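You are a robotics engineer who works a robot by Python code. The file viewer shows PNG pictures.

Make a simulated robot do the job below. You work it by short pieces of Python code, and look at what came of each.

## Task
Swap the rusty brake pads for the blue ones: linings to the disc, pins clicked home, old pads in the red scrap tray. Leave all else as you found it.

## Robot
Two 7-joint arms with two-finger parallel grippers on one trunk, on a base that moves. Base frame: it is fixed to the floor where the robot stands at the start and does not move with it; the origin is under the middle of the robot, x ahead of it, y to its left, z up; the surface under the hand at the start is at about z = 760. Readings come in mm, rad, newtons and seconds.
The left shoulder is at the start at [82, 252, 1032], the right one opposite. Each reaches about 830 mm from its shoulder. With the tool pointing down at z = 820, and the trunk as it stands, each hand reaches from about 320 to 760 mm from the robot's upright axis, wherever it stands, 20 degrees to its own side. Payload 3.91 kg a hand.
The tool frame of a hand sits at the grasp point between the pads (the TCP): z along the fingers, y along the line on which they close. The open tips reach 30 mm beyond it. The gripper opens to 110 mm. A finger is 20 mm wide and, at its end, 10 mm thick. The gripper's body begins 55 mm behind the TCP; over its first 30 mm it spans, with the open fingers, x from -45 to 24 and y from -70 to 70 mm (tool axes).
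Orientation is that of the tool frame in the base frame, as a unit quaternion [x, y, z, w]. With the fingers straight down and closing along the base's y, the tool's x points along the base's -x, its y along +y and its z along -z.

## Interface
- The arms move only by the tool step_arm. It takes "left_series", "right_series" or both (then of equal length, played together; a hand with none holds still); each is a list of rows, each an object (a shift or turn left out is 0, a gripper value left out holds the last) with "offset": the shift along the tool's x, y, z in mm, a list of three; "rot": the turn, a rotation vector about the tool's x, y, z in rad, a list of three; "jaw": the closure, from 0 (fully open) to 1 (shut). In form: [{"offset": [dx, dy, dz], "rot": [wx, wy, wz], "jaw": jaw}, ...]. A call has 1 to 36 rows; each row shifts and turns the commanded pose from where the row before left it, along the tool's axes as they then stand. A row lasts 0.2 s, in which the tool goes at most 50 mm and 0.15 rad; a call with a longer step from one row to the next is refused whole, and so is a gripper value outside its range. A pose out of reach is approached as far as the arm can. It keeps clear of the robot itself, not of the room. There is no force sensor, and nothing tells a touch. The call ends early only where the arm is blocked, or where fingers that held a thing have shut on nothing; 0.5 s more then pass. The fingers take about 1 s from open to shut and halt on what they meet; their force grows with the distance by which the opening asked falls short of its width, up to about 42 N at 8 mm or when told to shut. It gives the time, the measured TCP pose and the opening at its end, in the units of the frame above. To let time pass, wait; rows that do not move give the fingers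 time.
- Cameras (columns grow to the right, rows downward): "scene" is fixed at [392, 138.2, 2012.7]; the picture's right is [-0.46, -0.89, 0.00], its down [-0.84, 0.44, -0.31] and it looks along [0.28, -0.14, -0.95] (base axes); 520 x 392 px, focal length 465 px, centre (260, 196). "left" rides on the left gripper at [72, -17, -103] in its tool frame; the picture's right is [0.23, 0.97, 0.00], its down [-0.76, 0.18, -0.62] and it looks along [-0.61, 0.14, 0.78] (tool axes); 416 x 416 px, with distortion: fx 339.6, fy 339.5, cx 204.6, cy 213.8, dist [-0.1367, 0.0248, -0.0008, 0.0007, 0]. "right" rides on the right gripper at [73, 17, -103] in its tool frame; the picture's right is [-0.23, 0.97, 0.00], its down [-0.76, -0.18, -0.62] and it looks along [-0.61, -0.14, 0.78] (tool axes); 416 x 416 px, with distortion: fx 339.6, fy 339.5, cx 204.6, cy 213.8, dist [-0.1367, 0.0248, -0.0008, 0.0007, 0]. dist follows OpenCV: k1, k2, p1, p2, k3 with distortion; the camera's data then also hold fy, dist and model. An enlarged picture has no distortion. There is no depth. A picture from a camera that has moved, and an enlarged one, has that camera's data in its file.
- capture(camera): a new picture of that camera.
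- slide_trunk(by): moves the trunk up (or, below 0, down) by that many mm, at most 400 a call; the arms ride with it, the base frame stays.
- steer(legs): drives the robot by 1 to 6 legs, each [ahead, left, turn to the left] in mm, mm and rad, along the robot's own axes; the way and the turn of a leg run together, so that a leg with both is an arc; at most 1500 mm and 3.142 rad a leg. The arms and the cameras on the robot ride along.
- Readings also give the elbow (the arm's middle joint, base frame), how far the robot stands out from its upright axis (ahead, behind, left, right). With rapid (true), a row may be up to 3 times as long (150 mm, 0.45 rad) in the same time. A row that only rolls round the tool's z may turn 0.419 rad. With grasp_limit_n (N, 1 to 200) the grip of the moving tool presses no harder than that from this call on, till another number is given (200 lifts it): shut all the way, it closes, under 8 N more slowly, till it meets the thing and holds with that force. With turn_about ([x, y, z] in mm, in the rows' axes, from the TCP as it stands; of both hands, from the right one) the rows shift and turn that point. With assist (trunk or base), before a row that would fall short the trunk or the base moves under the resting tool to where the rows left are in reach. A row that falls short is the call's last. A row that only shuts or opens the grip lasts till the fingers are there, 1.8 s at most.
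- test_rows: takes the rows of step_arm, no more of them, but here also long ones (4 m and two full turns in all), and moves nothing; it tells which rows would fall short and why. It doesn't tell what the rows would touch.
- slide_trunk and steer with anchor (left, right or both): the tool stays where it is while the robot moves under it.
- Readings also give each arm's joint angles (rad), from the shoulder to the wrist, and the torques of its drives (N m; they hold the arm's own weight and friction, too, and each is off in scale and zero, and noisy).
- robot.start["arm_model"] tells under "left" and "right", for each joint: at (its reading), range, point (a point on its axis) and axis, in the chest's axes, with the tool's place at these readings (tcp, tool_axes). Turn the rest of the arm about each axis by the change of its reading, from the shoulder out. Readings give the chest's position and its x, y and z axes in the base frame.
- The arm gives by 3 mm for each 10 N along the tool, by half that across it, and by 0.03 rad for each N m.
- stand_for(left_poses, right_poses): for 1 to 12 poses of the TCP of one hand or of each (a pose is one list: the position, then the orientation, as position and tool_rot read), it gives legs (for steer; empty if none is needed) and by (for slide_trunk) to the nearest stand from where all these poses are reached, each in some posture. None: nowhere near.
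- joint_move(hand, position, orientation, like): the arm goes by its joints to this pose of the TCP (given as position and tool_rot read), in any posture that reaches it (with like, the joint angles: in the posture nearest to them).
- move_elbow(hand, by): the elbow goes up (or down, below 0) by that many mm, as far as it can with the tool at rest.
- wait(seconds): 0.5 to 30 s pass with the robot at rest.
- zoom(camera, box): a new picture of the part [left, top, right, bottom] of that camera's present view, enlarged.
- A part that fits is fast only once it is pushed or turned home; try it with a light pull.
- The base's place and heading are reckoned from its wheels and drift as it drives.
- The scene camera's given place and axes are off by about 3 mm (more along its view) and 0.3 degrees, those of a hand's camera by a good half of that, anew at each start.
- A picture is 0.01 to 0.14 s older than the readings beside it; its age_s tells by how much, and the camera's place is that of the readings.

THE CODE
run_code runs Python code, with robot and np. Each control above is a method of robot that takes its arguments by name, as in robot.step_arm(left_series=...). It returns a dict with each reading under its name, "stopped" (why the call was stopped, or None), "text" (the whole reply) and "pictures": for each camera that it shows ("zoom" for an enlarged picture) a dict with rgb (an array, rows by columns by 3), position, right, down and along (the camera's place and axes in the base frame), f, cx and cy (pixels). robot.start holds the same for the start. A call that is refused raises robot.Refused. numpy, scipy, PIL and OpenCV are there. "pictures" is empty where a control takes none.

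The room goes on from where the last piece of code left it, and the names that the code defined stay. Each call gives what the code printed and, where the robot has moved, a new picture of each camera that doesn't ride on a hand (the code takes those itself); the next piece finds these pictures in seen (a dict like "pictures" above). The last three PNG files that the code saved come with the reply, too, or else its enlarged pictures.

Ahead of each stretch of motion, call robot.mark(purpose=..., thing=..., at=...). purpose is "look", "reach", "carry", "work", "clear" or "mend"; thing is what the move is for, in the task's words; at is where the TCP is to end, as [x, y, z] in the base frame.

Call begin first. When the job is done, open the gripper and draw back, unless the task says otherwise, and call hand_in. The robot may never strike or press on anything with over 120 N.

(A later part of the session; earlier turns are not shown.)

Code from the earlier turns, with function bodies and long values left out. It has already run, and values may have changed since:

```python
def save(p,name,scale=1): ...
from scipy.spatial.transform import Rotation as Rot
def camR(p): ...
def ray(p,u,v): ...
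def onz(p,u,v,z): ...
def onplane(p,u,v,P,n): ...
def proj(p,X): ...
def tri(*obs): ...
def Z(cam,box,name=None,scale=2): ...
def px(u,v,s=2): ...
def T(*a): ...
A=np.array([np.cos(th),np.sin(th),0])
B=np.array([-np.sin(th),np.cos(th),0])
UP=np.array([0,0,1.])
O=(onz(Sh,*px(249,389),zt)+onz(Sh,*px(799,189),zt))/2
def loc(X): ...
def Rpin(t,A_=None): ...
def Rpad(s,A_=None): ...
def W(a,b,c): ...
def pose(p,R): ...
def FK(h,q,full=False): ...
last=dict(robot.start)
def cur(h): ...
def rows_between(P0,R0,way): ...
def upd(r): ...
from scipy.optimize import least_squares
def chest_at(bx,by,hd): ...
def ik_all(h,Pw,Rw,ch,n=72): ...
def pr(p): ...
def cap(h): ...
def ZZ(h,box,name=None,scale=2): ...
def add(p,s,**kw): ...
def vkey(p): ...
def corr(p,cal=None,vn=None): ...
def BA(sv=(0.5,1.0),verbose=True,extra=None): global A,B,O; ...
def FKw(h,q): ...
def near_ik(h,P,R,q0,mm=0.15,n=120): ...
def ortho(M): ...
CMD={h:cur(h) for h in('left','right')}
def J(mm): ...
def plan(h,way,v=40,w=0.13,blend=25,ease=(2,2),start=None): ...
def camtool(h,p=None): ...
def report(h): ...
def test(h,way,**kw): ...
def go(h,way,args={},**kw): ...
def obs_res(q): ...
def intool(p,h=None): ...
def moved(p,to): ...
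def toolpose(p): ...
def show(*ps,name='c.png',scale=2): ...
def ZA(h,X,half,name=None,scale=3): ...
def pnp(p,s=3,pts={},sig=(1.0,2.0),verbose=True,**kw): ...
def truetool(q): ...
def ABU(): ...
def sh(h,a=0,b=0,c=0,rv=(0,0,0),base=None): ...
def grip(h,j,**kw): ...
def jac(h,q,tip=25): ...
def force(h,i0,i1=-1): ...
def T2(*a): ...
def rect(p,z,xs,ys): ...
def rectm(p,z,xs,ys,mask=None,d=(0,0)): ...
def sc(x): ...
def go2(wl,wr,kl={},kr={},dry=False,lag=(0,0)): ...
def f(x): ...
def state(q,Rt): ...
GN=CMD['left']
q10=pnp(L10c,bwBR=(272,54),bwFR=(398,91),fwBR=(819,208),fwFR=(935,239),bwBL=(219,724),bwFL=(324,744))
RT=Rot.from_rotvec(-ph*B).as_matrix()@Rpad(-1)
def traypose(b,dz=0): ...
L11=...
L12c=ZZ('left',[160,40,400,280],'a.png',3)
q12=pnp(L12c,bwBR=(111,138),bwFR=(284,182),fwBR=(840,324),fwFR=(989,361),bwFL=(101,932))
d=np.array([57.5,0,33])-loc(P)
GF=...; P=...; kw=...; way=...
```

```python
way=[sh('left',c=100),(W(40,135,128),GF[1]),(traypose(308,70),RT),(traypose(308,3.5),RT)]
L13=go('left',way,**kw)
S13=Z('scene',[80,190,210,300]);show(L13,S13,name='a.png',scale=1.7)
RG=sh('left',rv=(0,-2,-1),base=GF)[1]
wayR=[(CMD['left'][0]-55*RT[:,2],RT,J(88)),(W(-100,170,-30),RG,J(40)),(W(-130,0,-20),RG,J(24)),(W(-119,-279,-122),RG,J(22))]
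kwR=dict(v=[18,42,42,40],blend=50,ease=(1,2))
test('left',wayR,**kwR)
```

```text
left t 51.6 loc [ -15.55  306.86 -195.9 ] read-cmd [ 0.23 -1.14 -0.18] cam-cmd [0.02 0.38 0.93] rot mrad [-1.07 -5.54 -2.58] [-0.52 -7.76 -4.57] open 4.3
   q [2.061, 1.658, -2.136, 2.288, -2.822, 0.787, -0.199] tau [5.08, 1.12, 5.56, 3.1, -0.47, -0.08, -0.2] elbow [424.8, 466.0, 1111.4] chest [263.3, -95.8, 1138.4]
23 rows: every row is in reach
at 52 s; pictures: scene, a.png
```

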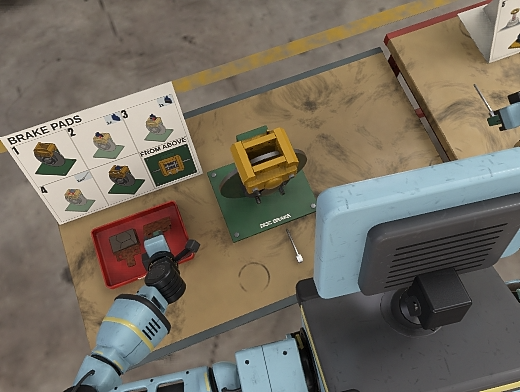

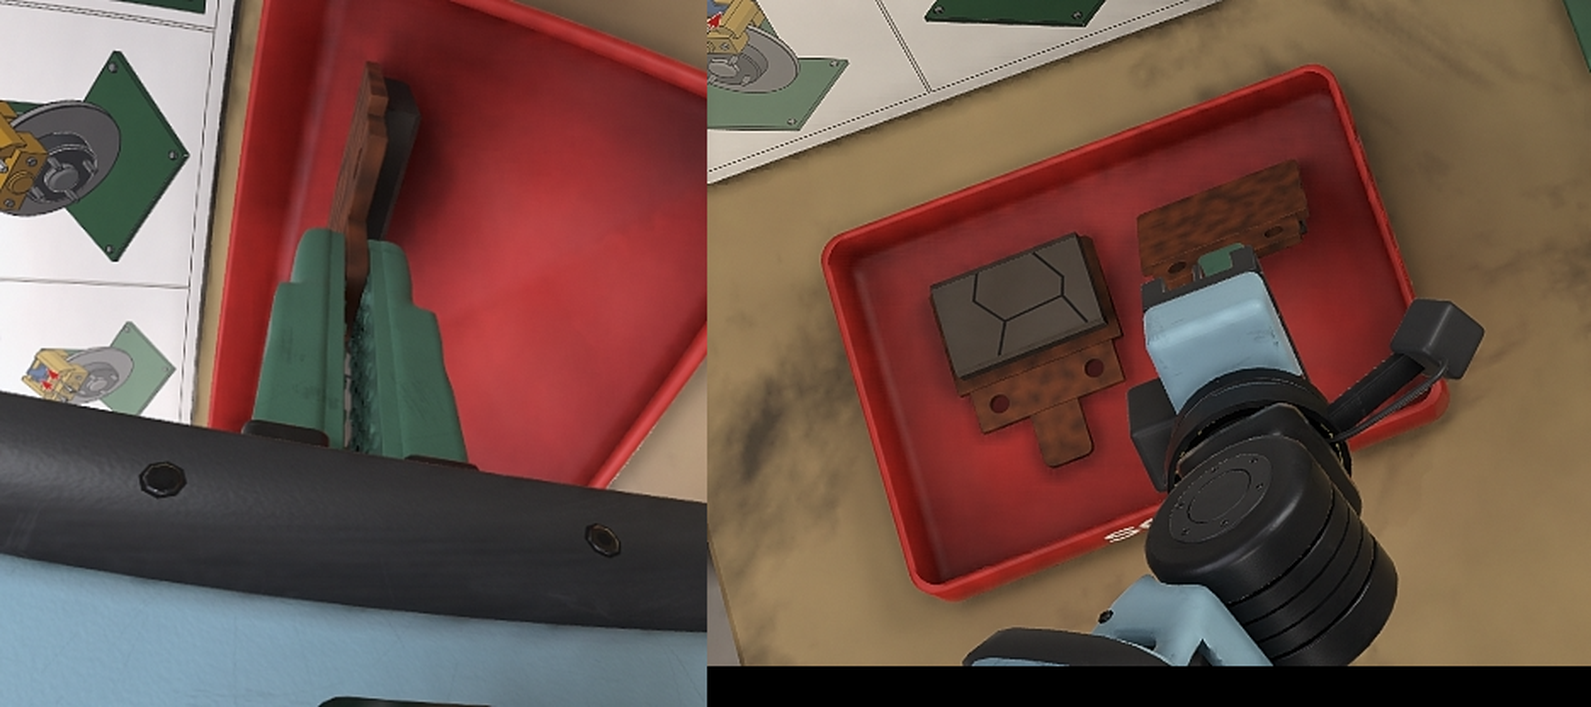

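```python
robot.mark(purpose='clear',thing='far rusty pad',at=[float(x) for x in wayR[0][0]])
upd(robot.step_arm(left_series=[{'jaw':J(88)}]))
robot.mark(purpose='reach',thing='first blue pad',at=[float(x) for x in W(-118.6,-279.5,-167)])
L14=go('left',wayR,**kwR)
save(L14,'a.png',2)
L14c=ZZ('left',[130,0,330,200],'b.png',3)
S14=ZA('scene',W(37,0,-20),22,'c.png',2)
```

```text
left t 57.6 loc [-119.71 -279.53 -124.4 ] read-cmd [-0.71 -0.53 -2.4 ] cam-cmd [-0.17  1.1  -3.19] rot mrad [-1.77 -0.79  0.94] [-1.02 -0.95 -4.34] open 22.2
   q [2.143, -0.204, -1.733, 1.4, -1.452, 1.407, 0.166] tau [17.46, 2.13, 6.95, 0.02, -0.27, 0.0, -0.1] elbow [630.4, -31.9, 1153.0] chest [263.3, -95.8, 1138.7]
at 58 s; pictures: scene, a.png, b.png, c.png
```

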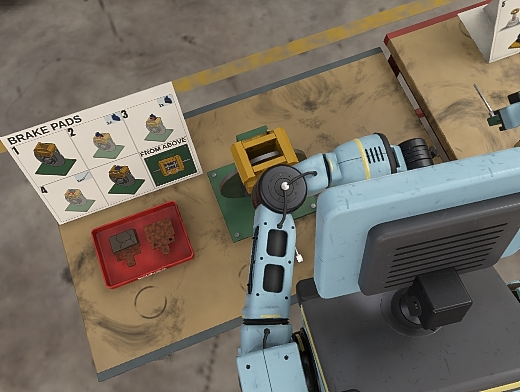

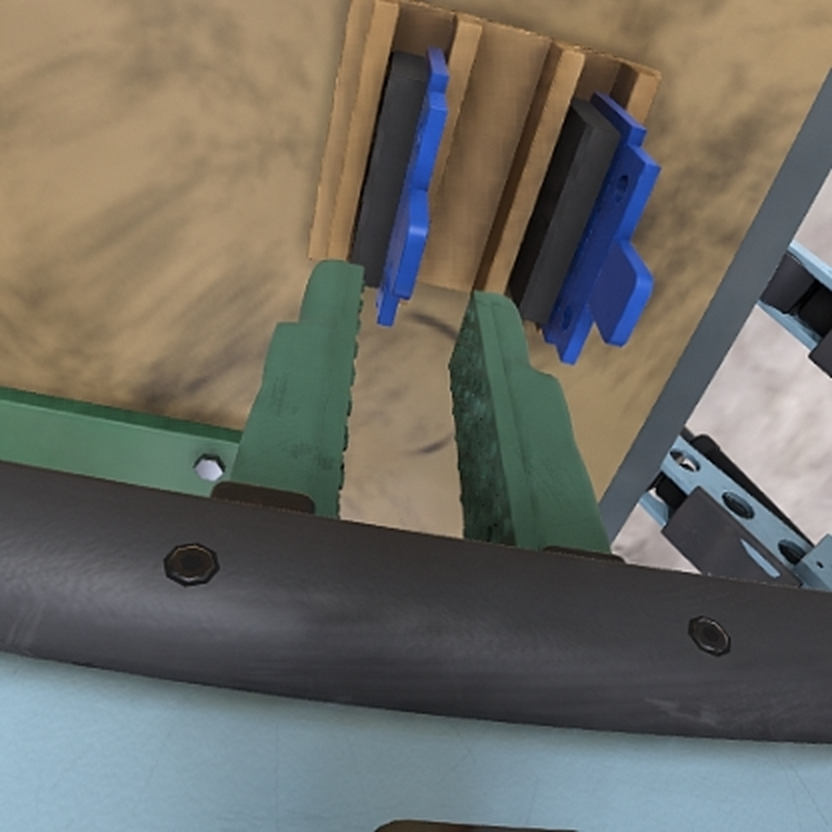

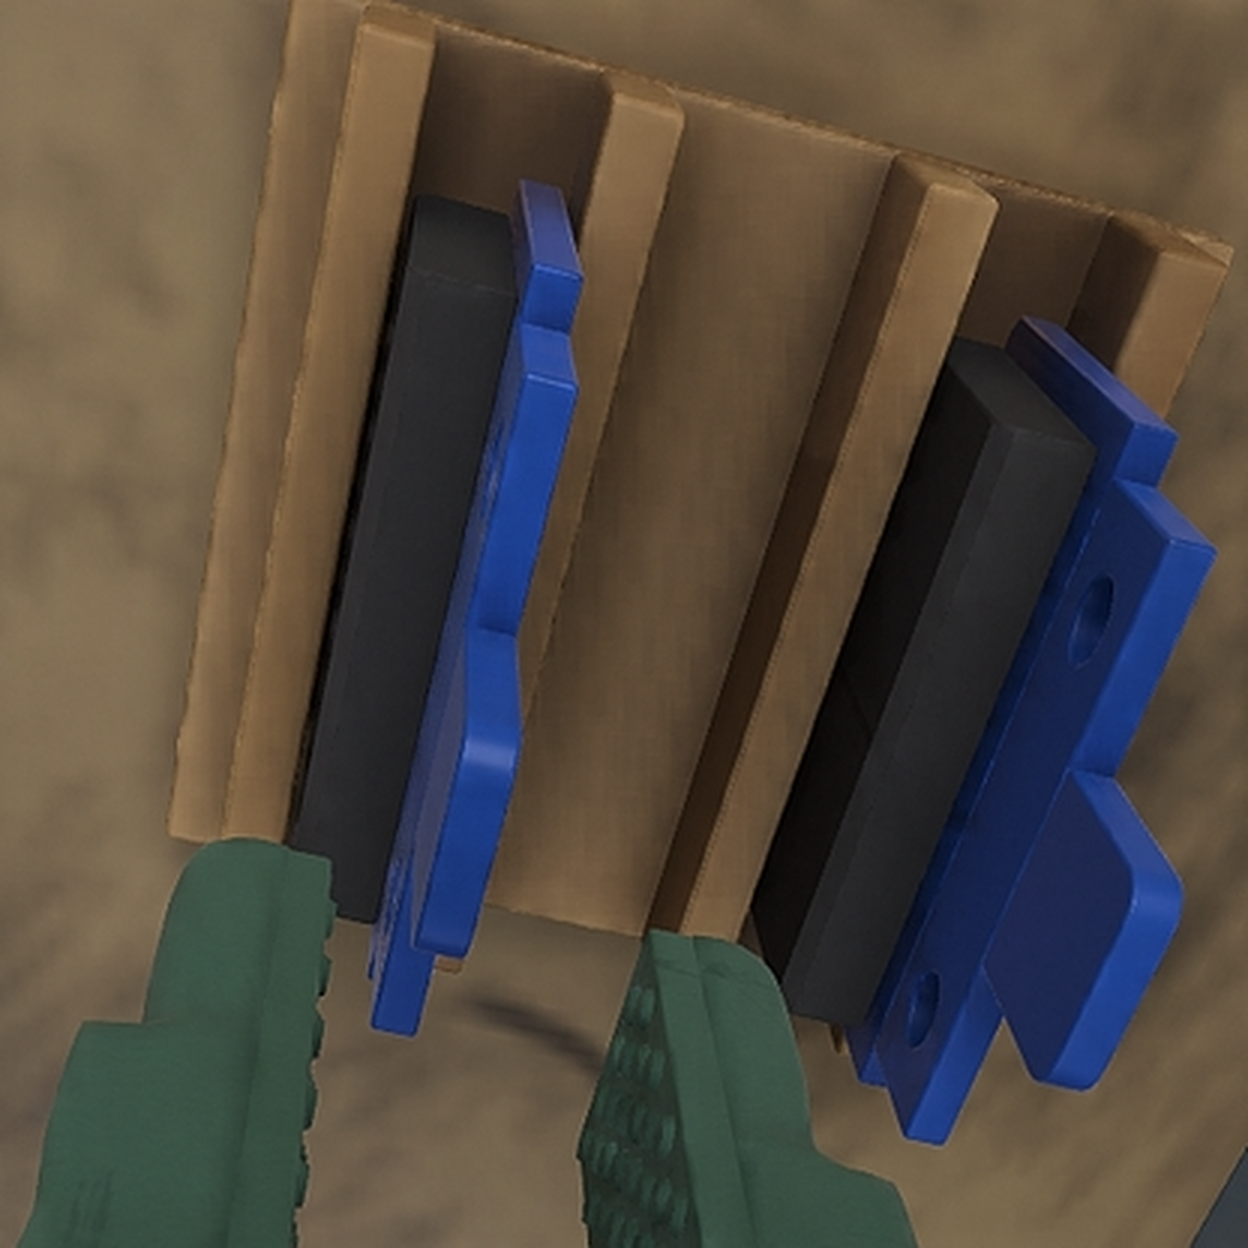

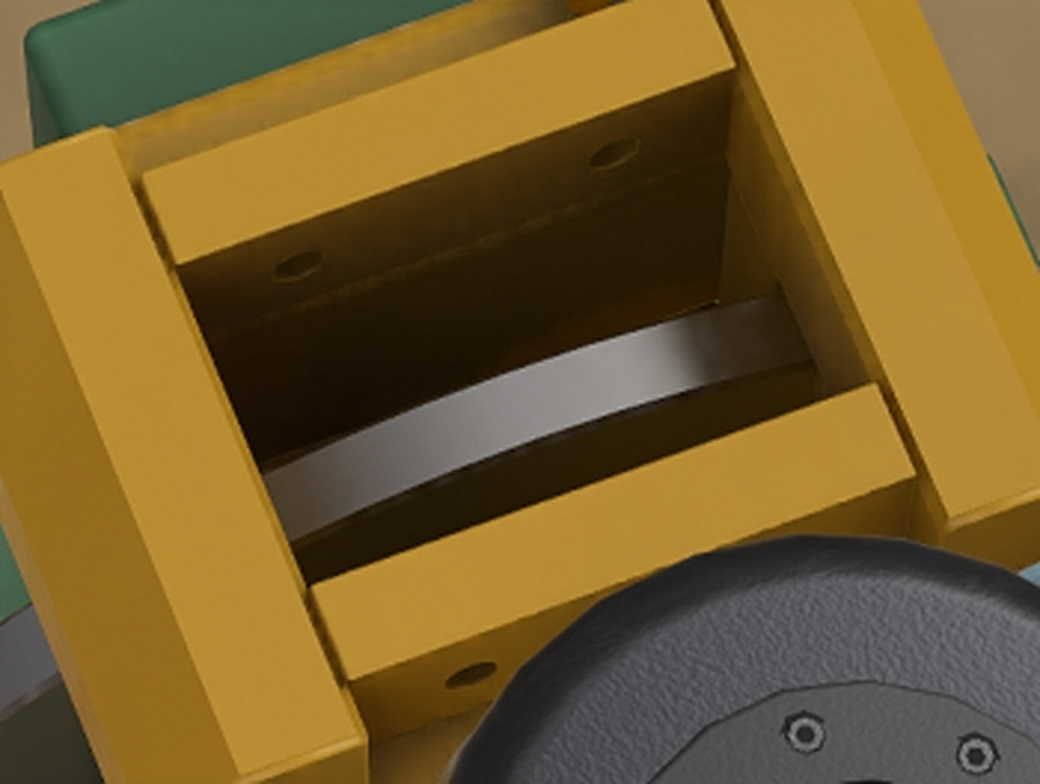

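```python
q14=corr(L14c,vn={});q14['hand']='left';Pt,Rt=state(q14,Rpad(-1))
PM={'sRl':(2.35,-32.9,0),'sRb':(-2.35,-32.9,0),'sLl':(2.35,32.9,0),'sLb':(-2.35,32.9,0),'lRl':(2.35,-37.7,-17),'lRb':(-2.35,-37.7,-17),'bRl':(2.35,-37.7,-69.8),'bRb':(-2.35,-37.7,-69.8),'tRl':(2.35,-12,0),'tRb':(-2.35,-12,0)}
def fitpad(q,P0,R0,sig=(20,20,20),s=3,**kw):
    X=np.array([PM[k] for k in kw],float);uv=np.array([px(*v,s) for v in kw.values()]);il=np.array([k[0]=='l' for k in kw])
    def f(x):
        R=R0@Rot.from_rotvec(x[3:6]*1e-3).as_matrix();Y=X.copy();Y[il,2]+=x[6]
        return np.r_[(proj(q,P0+x[:3]+Y@R.T)-uv).ravel()/.5,x[3:6]/sig,x[6]/2]
    r=least_squares(f,np.zeros(7),loss='soft_l1',f_scale=2);print('rot',r.x[3:],'rms',np.sqrt(np.mean((f(r.x)[:-4]*.5)**2)).round(2))
    return P0+r.x[:3],R0@Rot.from_rotvec(r.x[3:6]*1e-3).as_matrix()
Pf,Rf=fitpad(q14,W(-118.5,-279.8,-204),ABU().T,sig=(3,20,20),sRl=(526,374),sRb=(579,385),sLl=(371,1028),sLb=(416,1037),lRl=(533,264),lRb=(582,275),tRl=(470,627),tRb=(518,634),bRl=(521,179),bRb=(560,187));print(loc(Pf))
Pn,Rn=fitpad(q14,W(-178.5,-279.8,-204),ABU().T,sig=(3,20,20),sRl=(1171,540),sRb=(1217,549),sLl=(905,1139),sLb=(946,1146),lRl=(1134,421),lRb=(1178,431),bRl=(1025,315),bRb=(1060,323));print(loc(Pn))
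print('lining edge',[loc(onplane(q14,*px(*uv,3),Pf-22*UP,UP))-loc(Pf) for uv in((402,260),(300,830))])
Po,Ro=fitpad(q10,W(17.5,0,88),ABU().T,sig=(3,20,20),sRl=(773,497),sRb=(835,513),lRl=(777,363),lRb=(835,375),bRl=(762,243),bRb=(805,253),tRl=(709,767),tRb=(763,775));P,R=truetool(q10);print(R.T@(Po-P))
print('old lining edge',[loc(onplane(q10,*px(*uv,3),Po-22*UP,UP))-loc(Po) for uv in((640,362),(545,800))])
```

```text
tcp [-118.73 -279.11 -123.84] tips [-118.62 -279.16 -153.84] rot [-1.69 -3.7  -6.15] read rot [-2.67 -2.98 -1.06] cmd [-119. -279. -122.] [-1. -2. -2.]
rot [-3.09 -2.49 -6.17 -4.38] rms 1.21
[-118.57 -279.91 -204.34]
rot [-0.86  7.85 -1.96 -4.03] rms 0.41
[-178.46 -279.82 -204.11]
lining edge [array([ 14.04, -35.22, -22.  ]), array([ 13.58,  22.41, -22.  ])]
rot [ 6.92  0.2  12.4  -2.8 ] rms 0.46
[ 0.87 -0.71 31.86]
old lining edge [array([ 13.46, -34.51, -22.  ]), array([ 14.12,   4.8 , -22.  ])]
at 58 s; pictures: none, as the robot has not moved
```

```python
d=np.array([-118.6,-279.9,-167.0])-loc(Pt);print(d)
go('left',[(*sh('left',*d,rv=(2,3.3,2)),J(17))],v=16,ease=(1,1))
GR1=CMD['left']
grip('left',1.0)
L15c=ZZ('left',[80,0,300,220],'b.png',2)
way=[sh('left',c=50),(W(-20,-135,127),GR1[1]),(W(18.5,0,125),GR1[1]),(W(18.5,0,116),GR1[1])]
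kw=dict(v=[20,40,35,10],blend=30,ease=(2,1))
test('left',way,**kw)
if 3.5<last['left_opening']<6:
    robot.mark(purpose='carry',thing='first blue pad',at=[float(x) for x in W(17.4,0,33)])
    go('left',way,**kw)
    L16c=ZZ('left',[80,0,300,220],'a.png',3)
    S16=ZA('scene',W(20,0,10),22,'c.png',2)
```

```text
[  0.13  -0.79 -43.16]
left t 58.8 loc [-118.92 -279.45 -167.7 ] read-cmd [-0.05  0.35 -2.54] cam-cmd [-0.07  0.1  -0.93] rot mrad [-4.11 -3.86 -1.06] [-3.26 -4.15 -3.94] open 17.0
   q [2.075, -0.222, -1.792, 1.372, -1.504, 1.353, 0.161] tau [16.76, 0.61, 6.72, -0.41, -0.21, 0.0, -0.16] elbow [627.1, -36.4, 1128.1] chest [263.3, -95.7, 1138.7]
left t 59.3 loc [-117.33 -280.18 -164.8 ] read-cmd [ 1.54 -0.39  0.36] cam-cmd [-1.2   1.18 -0.27] rot mrad [ 1.99  4.31 -3.88] [ 0.48  4.17 -4.54] open 4.4
   q [2.073, -0.223, -1.789, 1.363, -1.496, 1.358, 0.152] tau [16.93, 0.93, 6.79, -0.23, -0.21, 0.12, -0.13] elbow [627.8, -36.6, 1129.8] chest [263.3, -95.7, 1138.7]
17 rows: every row is in reach
left t 63.1 loc [ 19.14  -0.69 115.5 ] read-cmd [ 0.64 -0.69 -0.5 ] cam-cmd [ 0.36  0.67 -1.33] rot mrad [ 1.99  4.31 -3.88] [ 1.97  3.01 -3.17] open 4.3
   q [2.499, 0.522, -1.545, 1.536, -1.178, 1.829, -0.353] tau [18.89, 0.65, 7.61, -1.77, -0.11, 0.04, -0.09] elbow [647.0, 207.4, 1260.8] chest [264.6, -96.6, 1137.6]
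at 63 s; pictures: scene, b.png, a.png, c.png
```

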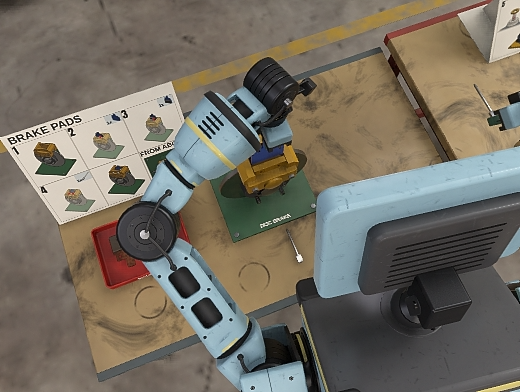

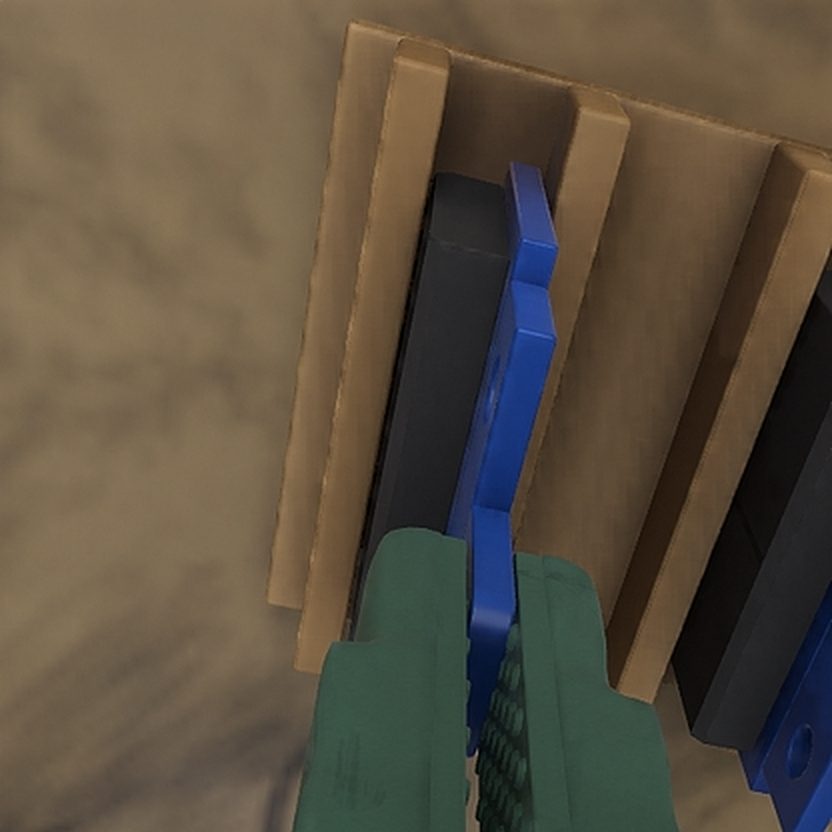

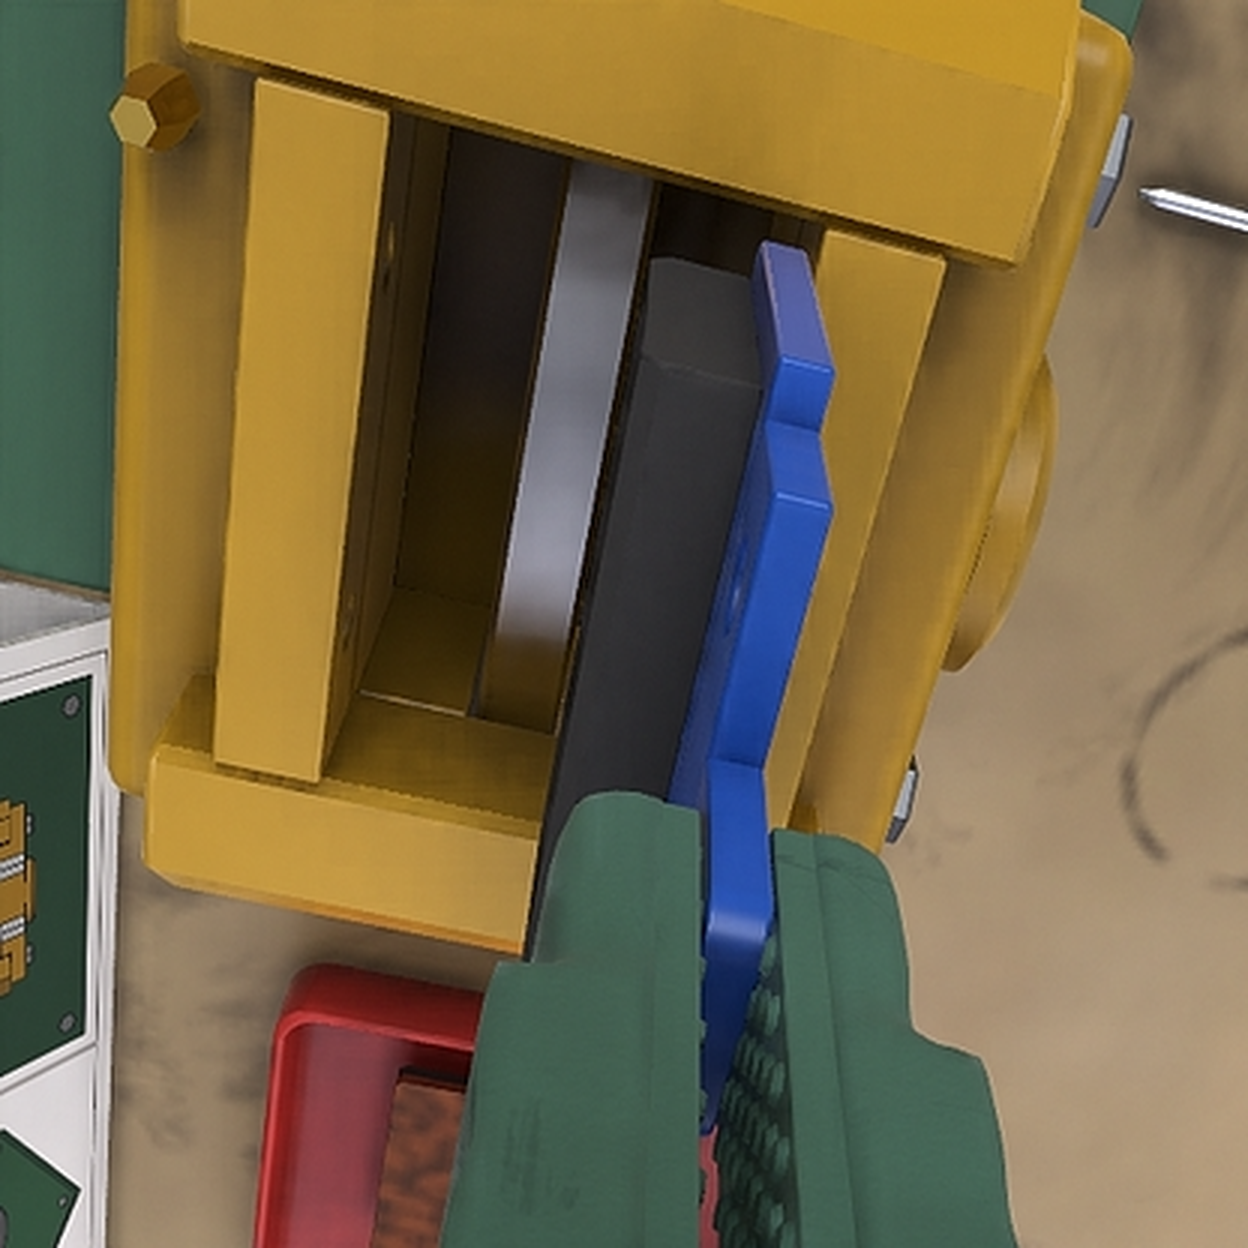

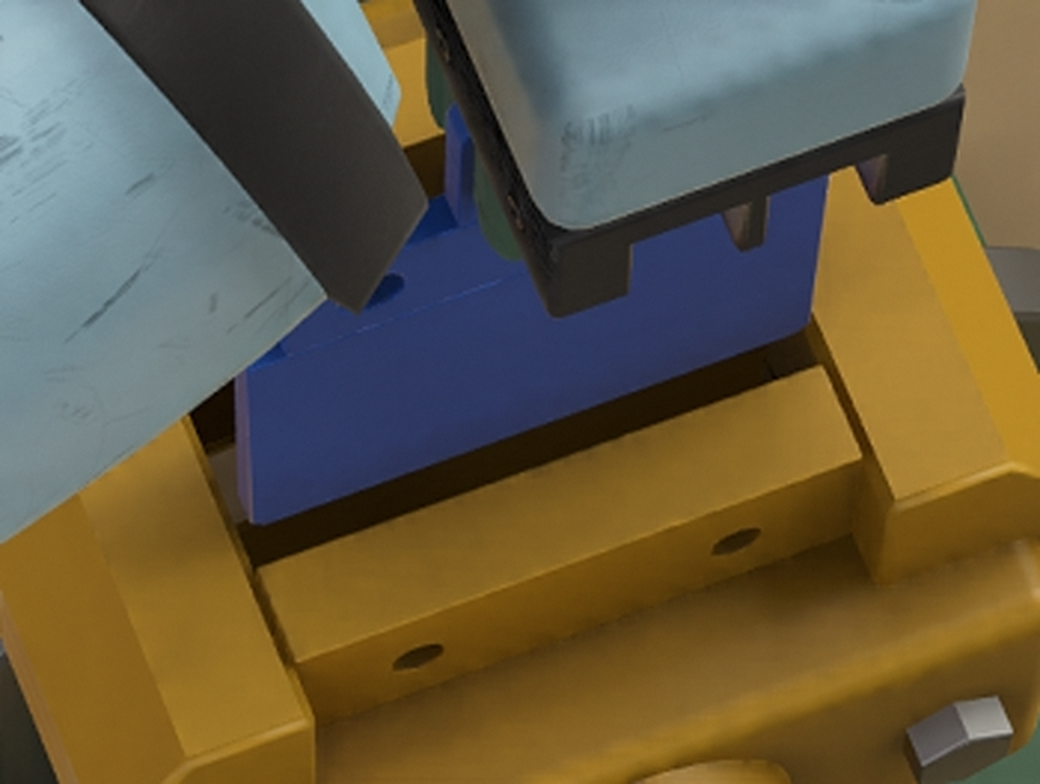

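```python
q16=pnp(L16c,bwBR=(257,77),bwFR=(389,113),fwBR=(826,229),fwFR=(946,262),bwBL=(214,763),bwFL=(320,783))
P,R=state(q16,Rpad(-1));qs=corr(S16)
c,r=T2((q16,806,250,3),(qs,810,327,2));print('bottom R corner',c,r,'in tool',R.T@(W(*c)-P))
print('bottom L',loc(onplane(qs,*px(253,528),W(*c),UP)))
print('edge',[loc(onplane(qs,*px(*uv),W(*c),UP)) for uv in((270,522),(795,333))])
print('side edges',[loc(onplane(qs,*px(*uv),W(*c),A)) for uv in((247,372),(253,515),(829,180),(811,315))])
print('holes',[loc(onplane(qs,*px(*uv),O,A)) for uv in((418,657),(736,541))],[loc(onplane(qs,*px(*uv),O,UP)) for uv in((257,569),(823,365))])
print('ledge',loc(onplane(q16,*px(415,703,3),W(0,38.7,0),B)),'floor',loc(onplane(q16,*px(445,597,3),W(0,38.7,0),B)))
```

```text
pnp [-0.54  0.29  0.59  0.57  0.63  1.13] rms 0.37
tcp [ 18.67  -0.39 116.56] tips [18.52 -0.32 86.56] rot [ 2.04  4.89 -3.47] read rot [ 2.52  5.8  -3.88] cmd [ 18.5  -0.  116. ] [ 1.   1.3 -0. ]
bottom R corner [ 16.12 -37.58   7.88] [0.06, 0.06] in tool [ 37.42   1.88 108.61]
bottom L [16.1  38.04  7.88]
edge [array([16.08, 35.76,  7.88]), array([ 16.01, -35.54,   7.88])]
side edges [array([16.12, 38.32, 57.85]), array([16.12, 37.99, 12.1 ]), array([ 16.12, -37.48,  52.74]), array([ 16.12, -37.55,  11.66])]
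holes [array([  0.  ,  21.87, -13.38]), array([  0.  , -22.  , -13.29])] [array([13.71, 38.5 ,  0.  ]), array([ 13.62, -38.87,   0.  ])]
ledge [ 52.58  38.7  -31.56] floor [ 52.89  38.7  -74.63]
at 63 s; pictures: none, as the robot has not moved
```

```python
rv=(-1,-3,1.5)
go('left',[sh('left',-1.2,-0.2,-7,rv),sh('left',-1.3,-0.2,-46,rv)],v=[7,10],ease=(1,1),blend=3)
F=force('left',-2);print(F)
L17c=ZZ('left',[80,0,300,220],'b.png',3)
dz=cur('left')[0][2]-CMD['left'][0][2]
if dz<2.5 and abs(F[2])<10:
    go('left',[sh('left',0,0,-37.5)],v=10,ease=(1,2));print(force('left',-2))
    L18c=ZZ('left',[75,20,295,240],'a.png',3)
```

```text
left t 64.8 loc [17.99 -0.31 67.9 ] read-cmd [ 0.79 -0.11 -2.1 ] cam-cmd [ 0.54 -0.02 -1.51] rot mrad [-2.79 -0.99 -5.39] [-2.38 -0.43 -6.71] open 4.3
   q [2.44, 0.559, -1.587, 1.637, -1.227, 1.733, -0.319] tau [18.75, 0.84, 7.39, -1.79, -0.22, 0.01, -0.17] elbow [648.9, 217.5, 1242.3] chest [264.6, -95.5, 1137.6]
[ 0.49  0.05 -0.56]
left t 66.3 loc [17.38 -0.28 34.2 ] read-cmd [ 0.18 -0.08  1.7 ] cam-cmd [-0.45  0.11  0.81] rot mrad [ 0.03 -1.14  0.27] [-0.69 -1.04 -2.19] open 4.3
   q [2.384, 0.578, -1.607, 1.691, -1.279, 1.679, -0.295] tau [16.26, -0.06, 5.69, -1.26, -0.18, 0.02, 0.03] elbow [653.7, 224.2, 1224.6] chest [264.2, -95.5, 1137.7]
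[-0.23 -0.22 -5.54]
at 66 s; pictures: scene, b.png, a.png
```

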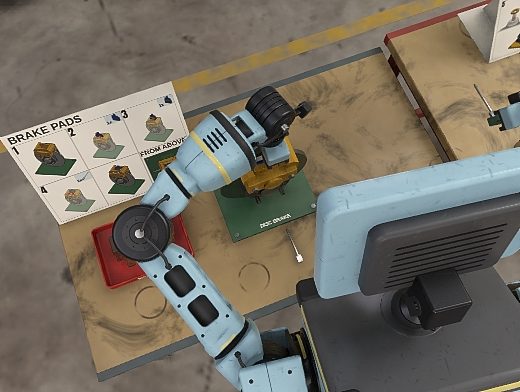

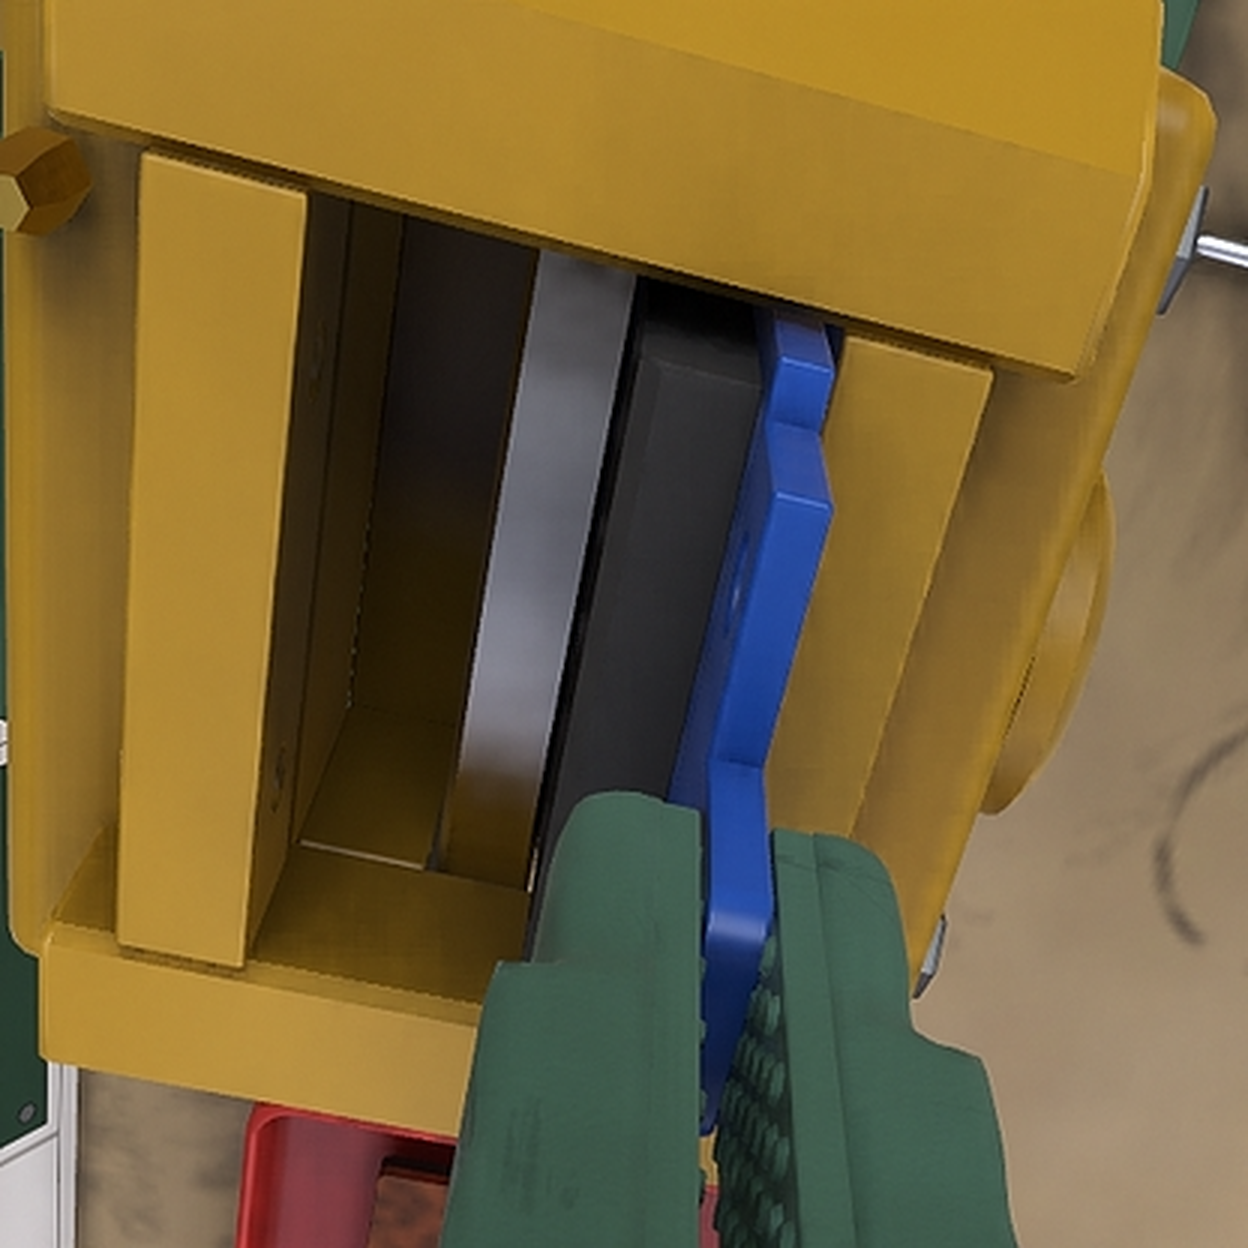

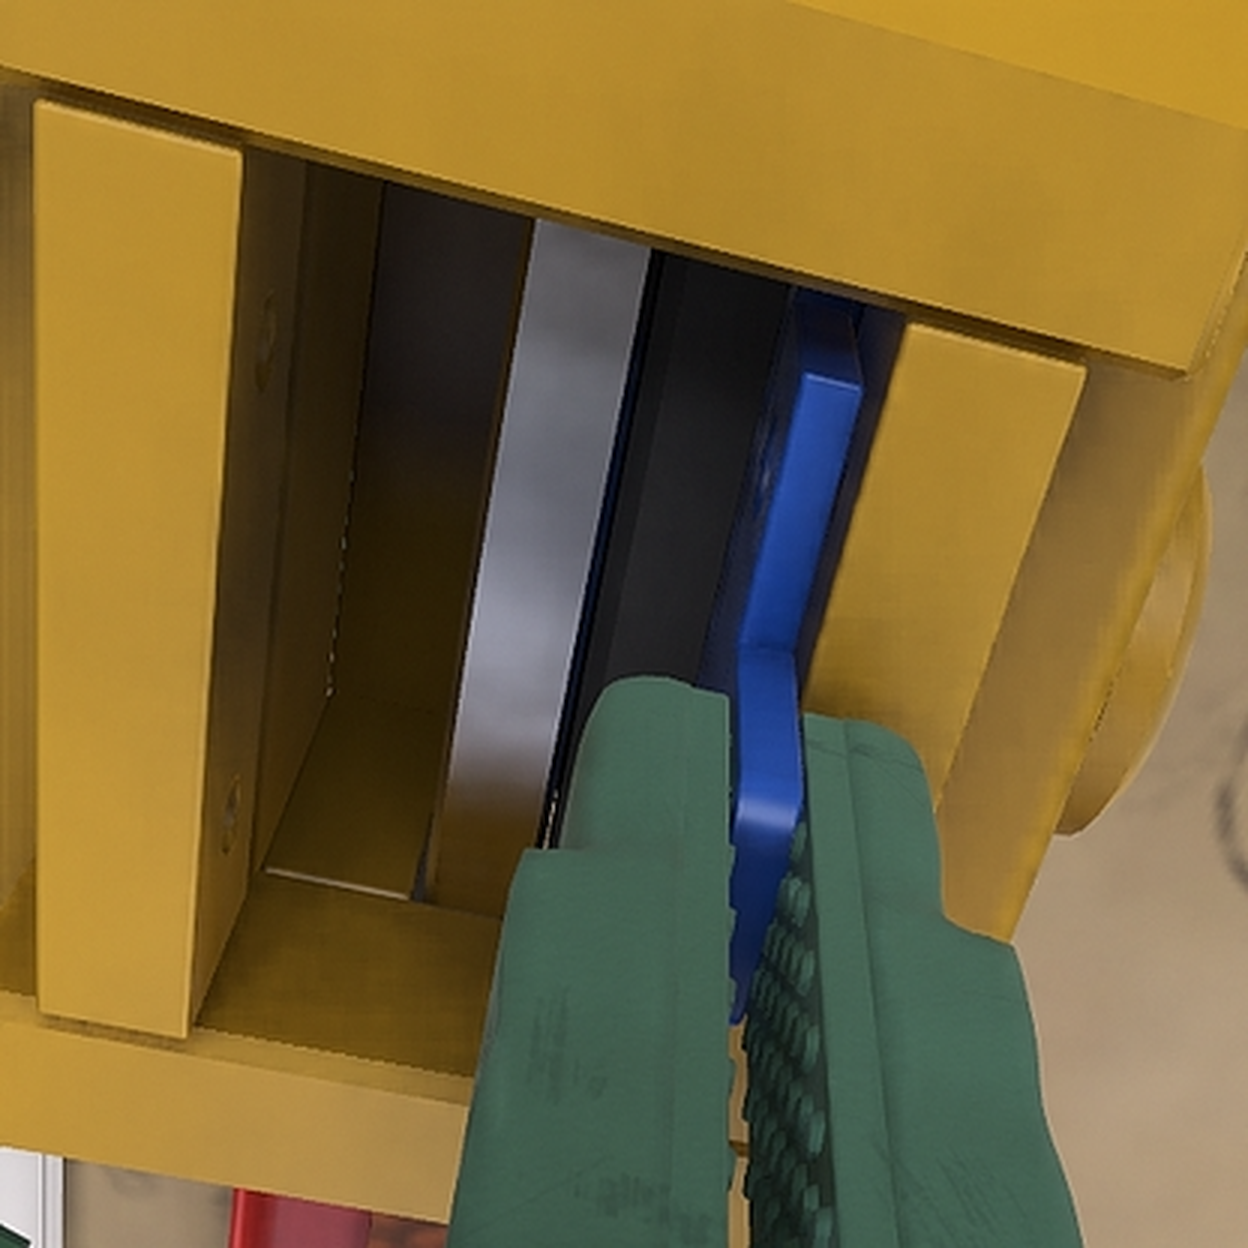

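```python
q18=pnp(L18c,bwBR=(34,98),bwFR=(244,151),fwBR=(908,322),fwFR=(1087,368),bwBL=(37,1011),bwFL=(187,1039))
P,R=state(q18,Rpad(-1))
cs=[loc(onplane(q18,*px(*uv,3),W(0,0,-4.1),UP)) for uv in((804,373),(864,387))];print(cs)
if abs(cs[0][1]+33)<0.7:
    robot.mark(purpose='clear',thing='first blue pad',at=[float(x) for x in W(17.4,0,75)])
    upd(robot.step_arm(left_series=[{'jaw':J(20)}]))
    G=sh('left',-59.9,0,0,base=GR1)
    way=[sh('left',c=45),(W(-90,-150,60),GR1[1]),sh('left',c=45,base=G),G]
    kw=dict(v=[20,42,42,16],blend=25,ease=(1,1))
    test('left',way,**kw)
    robot.mark(purpose='reach',thing='second blue pad',at=[float(x) for x in G[0]])
    go('left',way,**kw)
    L19c=ZZ('left',[80,0,300,220],'a.png',3)
    S19=ZA('scene',W(37,0,-20),22,'c.png',2)
```

```text
pnp [ 0.3   1.33  0.74  1.03  2.41 -0.7 ] rms 0.73
tcp [17.07 -0.11 35.32] tips [17.14 -0.16  5.32] rot [-1.69 -2.28  1.55] read rot [ 0.15 -2.82  1.76] cmd [17.2 -0.2 32.5] [-0.  -1.7  1.5]
[array([ 19.71, -32.35,  -4.1 ]), array([ 15.03, -32.41,  -4.1 ])]
17 rows: every row is in reach
left t 71.0 loc [-178.17 -282.16 -168.3 ] read-cmd [ 0.6  -2.36 -3.14] cam-cmd [ 0.23 -0.54 -1.81] rot mrad [ 1.54 -4.17  1.76] [-0.01 -6.77  0.07] open 20.5
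   q [2.07, -0.255, -1.777, 1.517, -1.543, 1.363, 0.347] tau [15.47, 1.46, 7.12, 0.58, -0.21, 0.0, -0.11] elbow [621.3, -48.0, 1127.1] chest [264.6, -95.4, 1137.7]
at 71 s; pictures: scene, a.png, c.png
```

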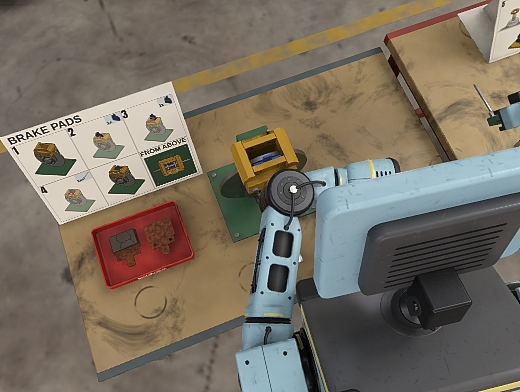

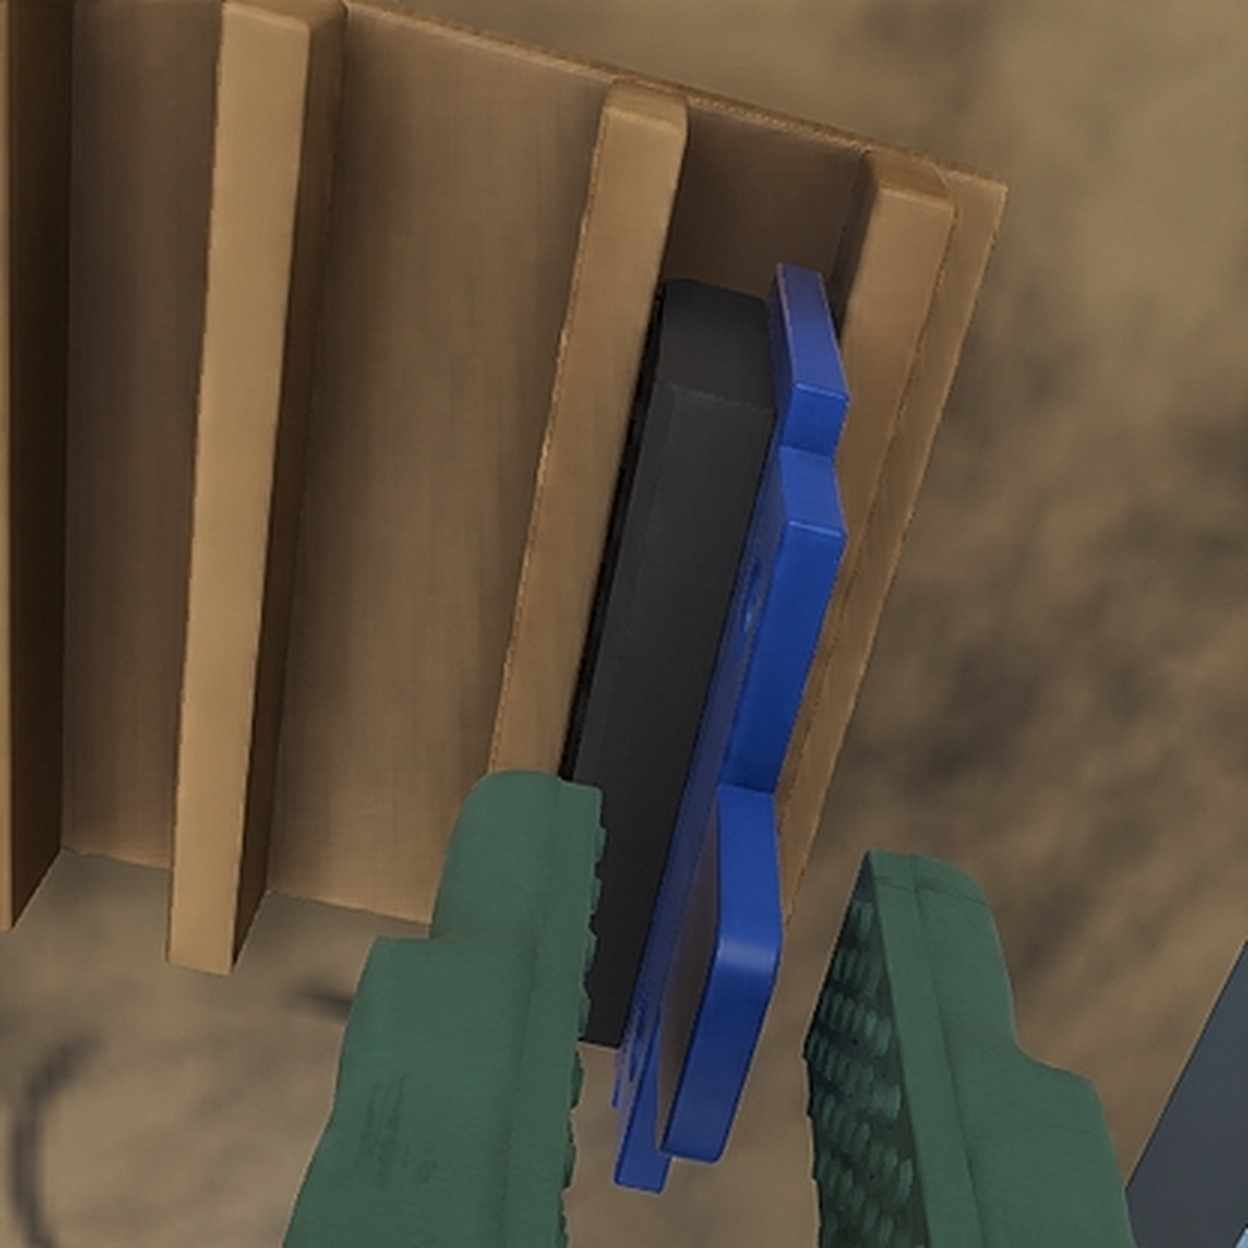

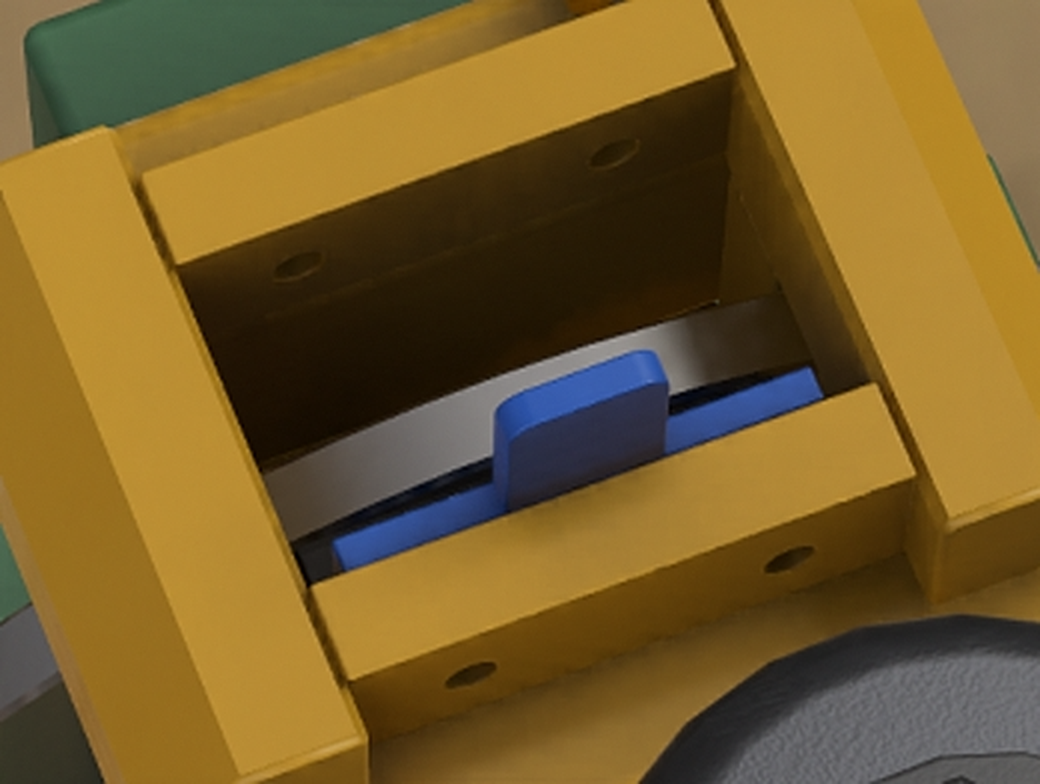

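```python
print('near pad shoulder',T2((q18,804,373,3),(corr(S19),811,366,2)),loc(onplane(corr(S19),*px(332,540),W(0,0,-4),UP)))
P1,R1_=sh('left',-1.1,1.2,0.8,(0,2,0))
upd(robot.step_arm(left_series=rows_between(*CMD['left'],[(P1,R1_,J(16))])+[{'jaw':1.0}]));CMD['left']=(P1,R1_);GR2=CMD['left'];report('left')
L20c=ZZ('left',[80,0,300,220],'a.png',2)
yaw=lambda R,deg:Rot.from_euler('z',deg,degrees=True).as_matrix()@R
way=[sh('left',c=45),(W(-70,-215,60),yaw(GR2[1],80)),(W(5,-130,136),yaw(GR2[1],135)),(W(56.3,0,134),yaw(GR2[1],180)),(W(56.3,0,117),yaw(GR2[1],180))]
kw=dict(v=[20,40,35,30,10],w=0.145,blend=30,ease=(2,1))
test('left',way,**kw)
```

```text
near pad shoulder (array([ 19.88, -32.61,  -2.98]), [0.07, 0.07]) [20.19 33.11 -4.  ]
left t 71.7 loc [-179.23 -280.66 -167.2 ] read-cmd [ 0.64 -2.07 -2.84] cam-cmd [ 0.3  -0.27 -2.79] rot mrad [ 4.45 -0.65 -1.06] [ 1.59 -0.02  1.08] open 4.4
   q [2.07, -0.251, -1.773, 1.522, -1.538, 1.367, 0.347] tau [15.89, 0.75, 7.14, 0.77, -0.12, 0.01, -0.08] elbow [621.3, -43.4, 1127.5] chest [264.6, -95.5, 1137.7]
28 rows: every row is in reach
at 72 s; pictures: scene, a.png
```

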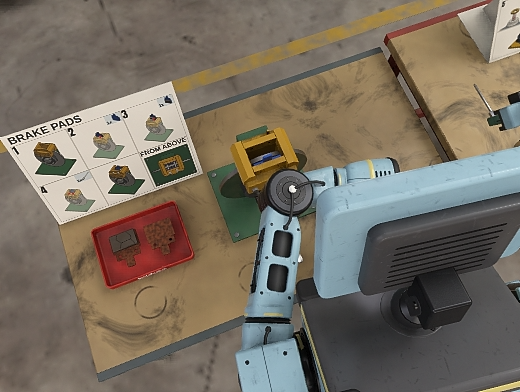

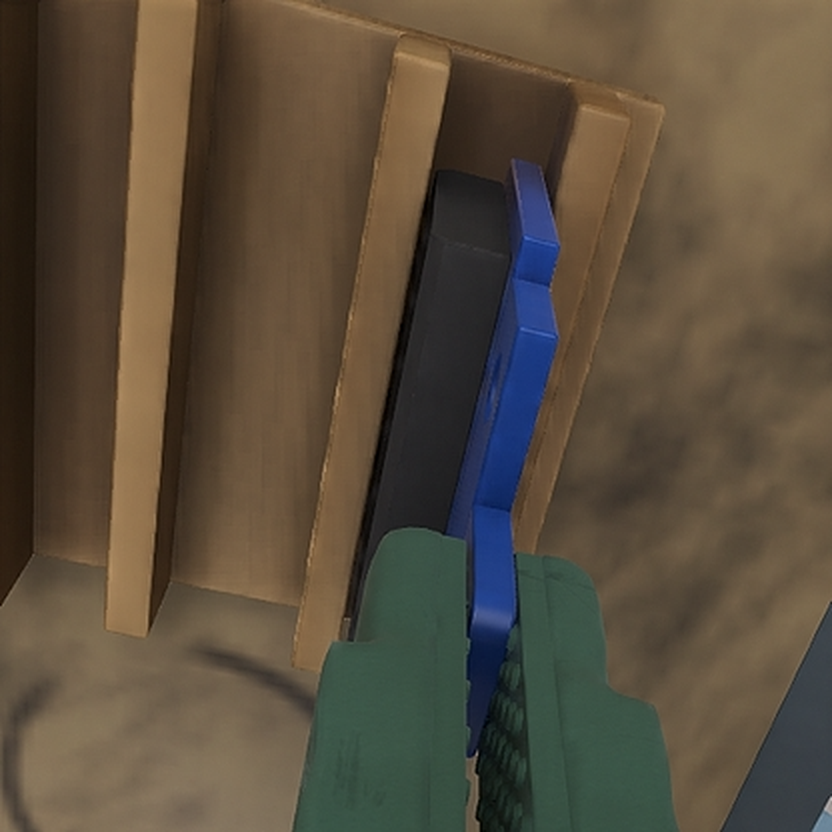

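```python
robot.mark(purpose='carry',thing='second blue pad',at=[float(x) for x in W(57.5,0,33)])
go('left',way,**kw)
L21c=ZZ('left',[80,0,300,220],'a.png',3)
S21=ZA('scene',W(45,0,5),22,'c.png',2)
```

```text
left t 77.8 loc [ 55.27  -0.96 115.3 ] read-cmd [-1.03 -0.96 -1.7 ] cam-cmd [-0.48 -1.44 -0.94] rot mrad [ 5.05 -6.93  1.78] [ 4.38 -5.41 -1.68] open 4.3
   q [2.639, 0.454, -1.819, 1.386, -1.07, 1.693, 2.618] tau [19.4, 0.59, 6.63, -3.33, -0.2, 0.08, -0.18] elbow [630.1, 191.6, 1295.3] chest [264.7, -95.5, 1137.8]
at 78 s; pictures: scene, a.png, c.png
```

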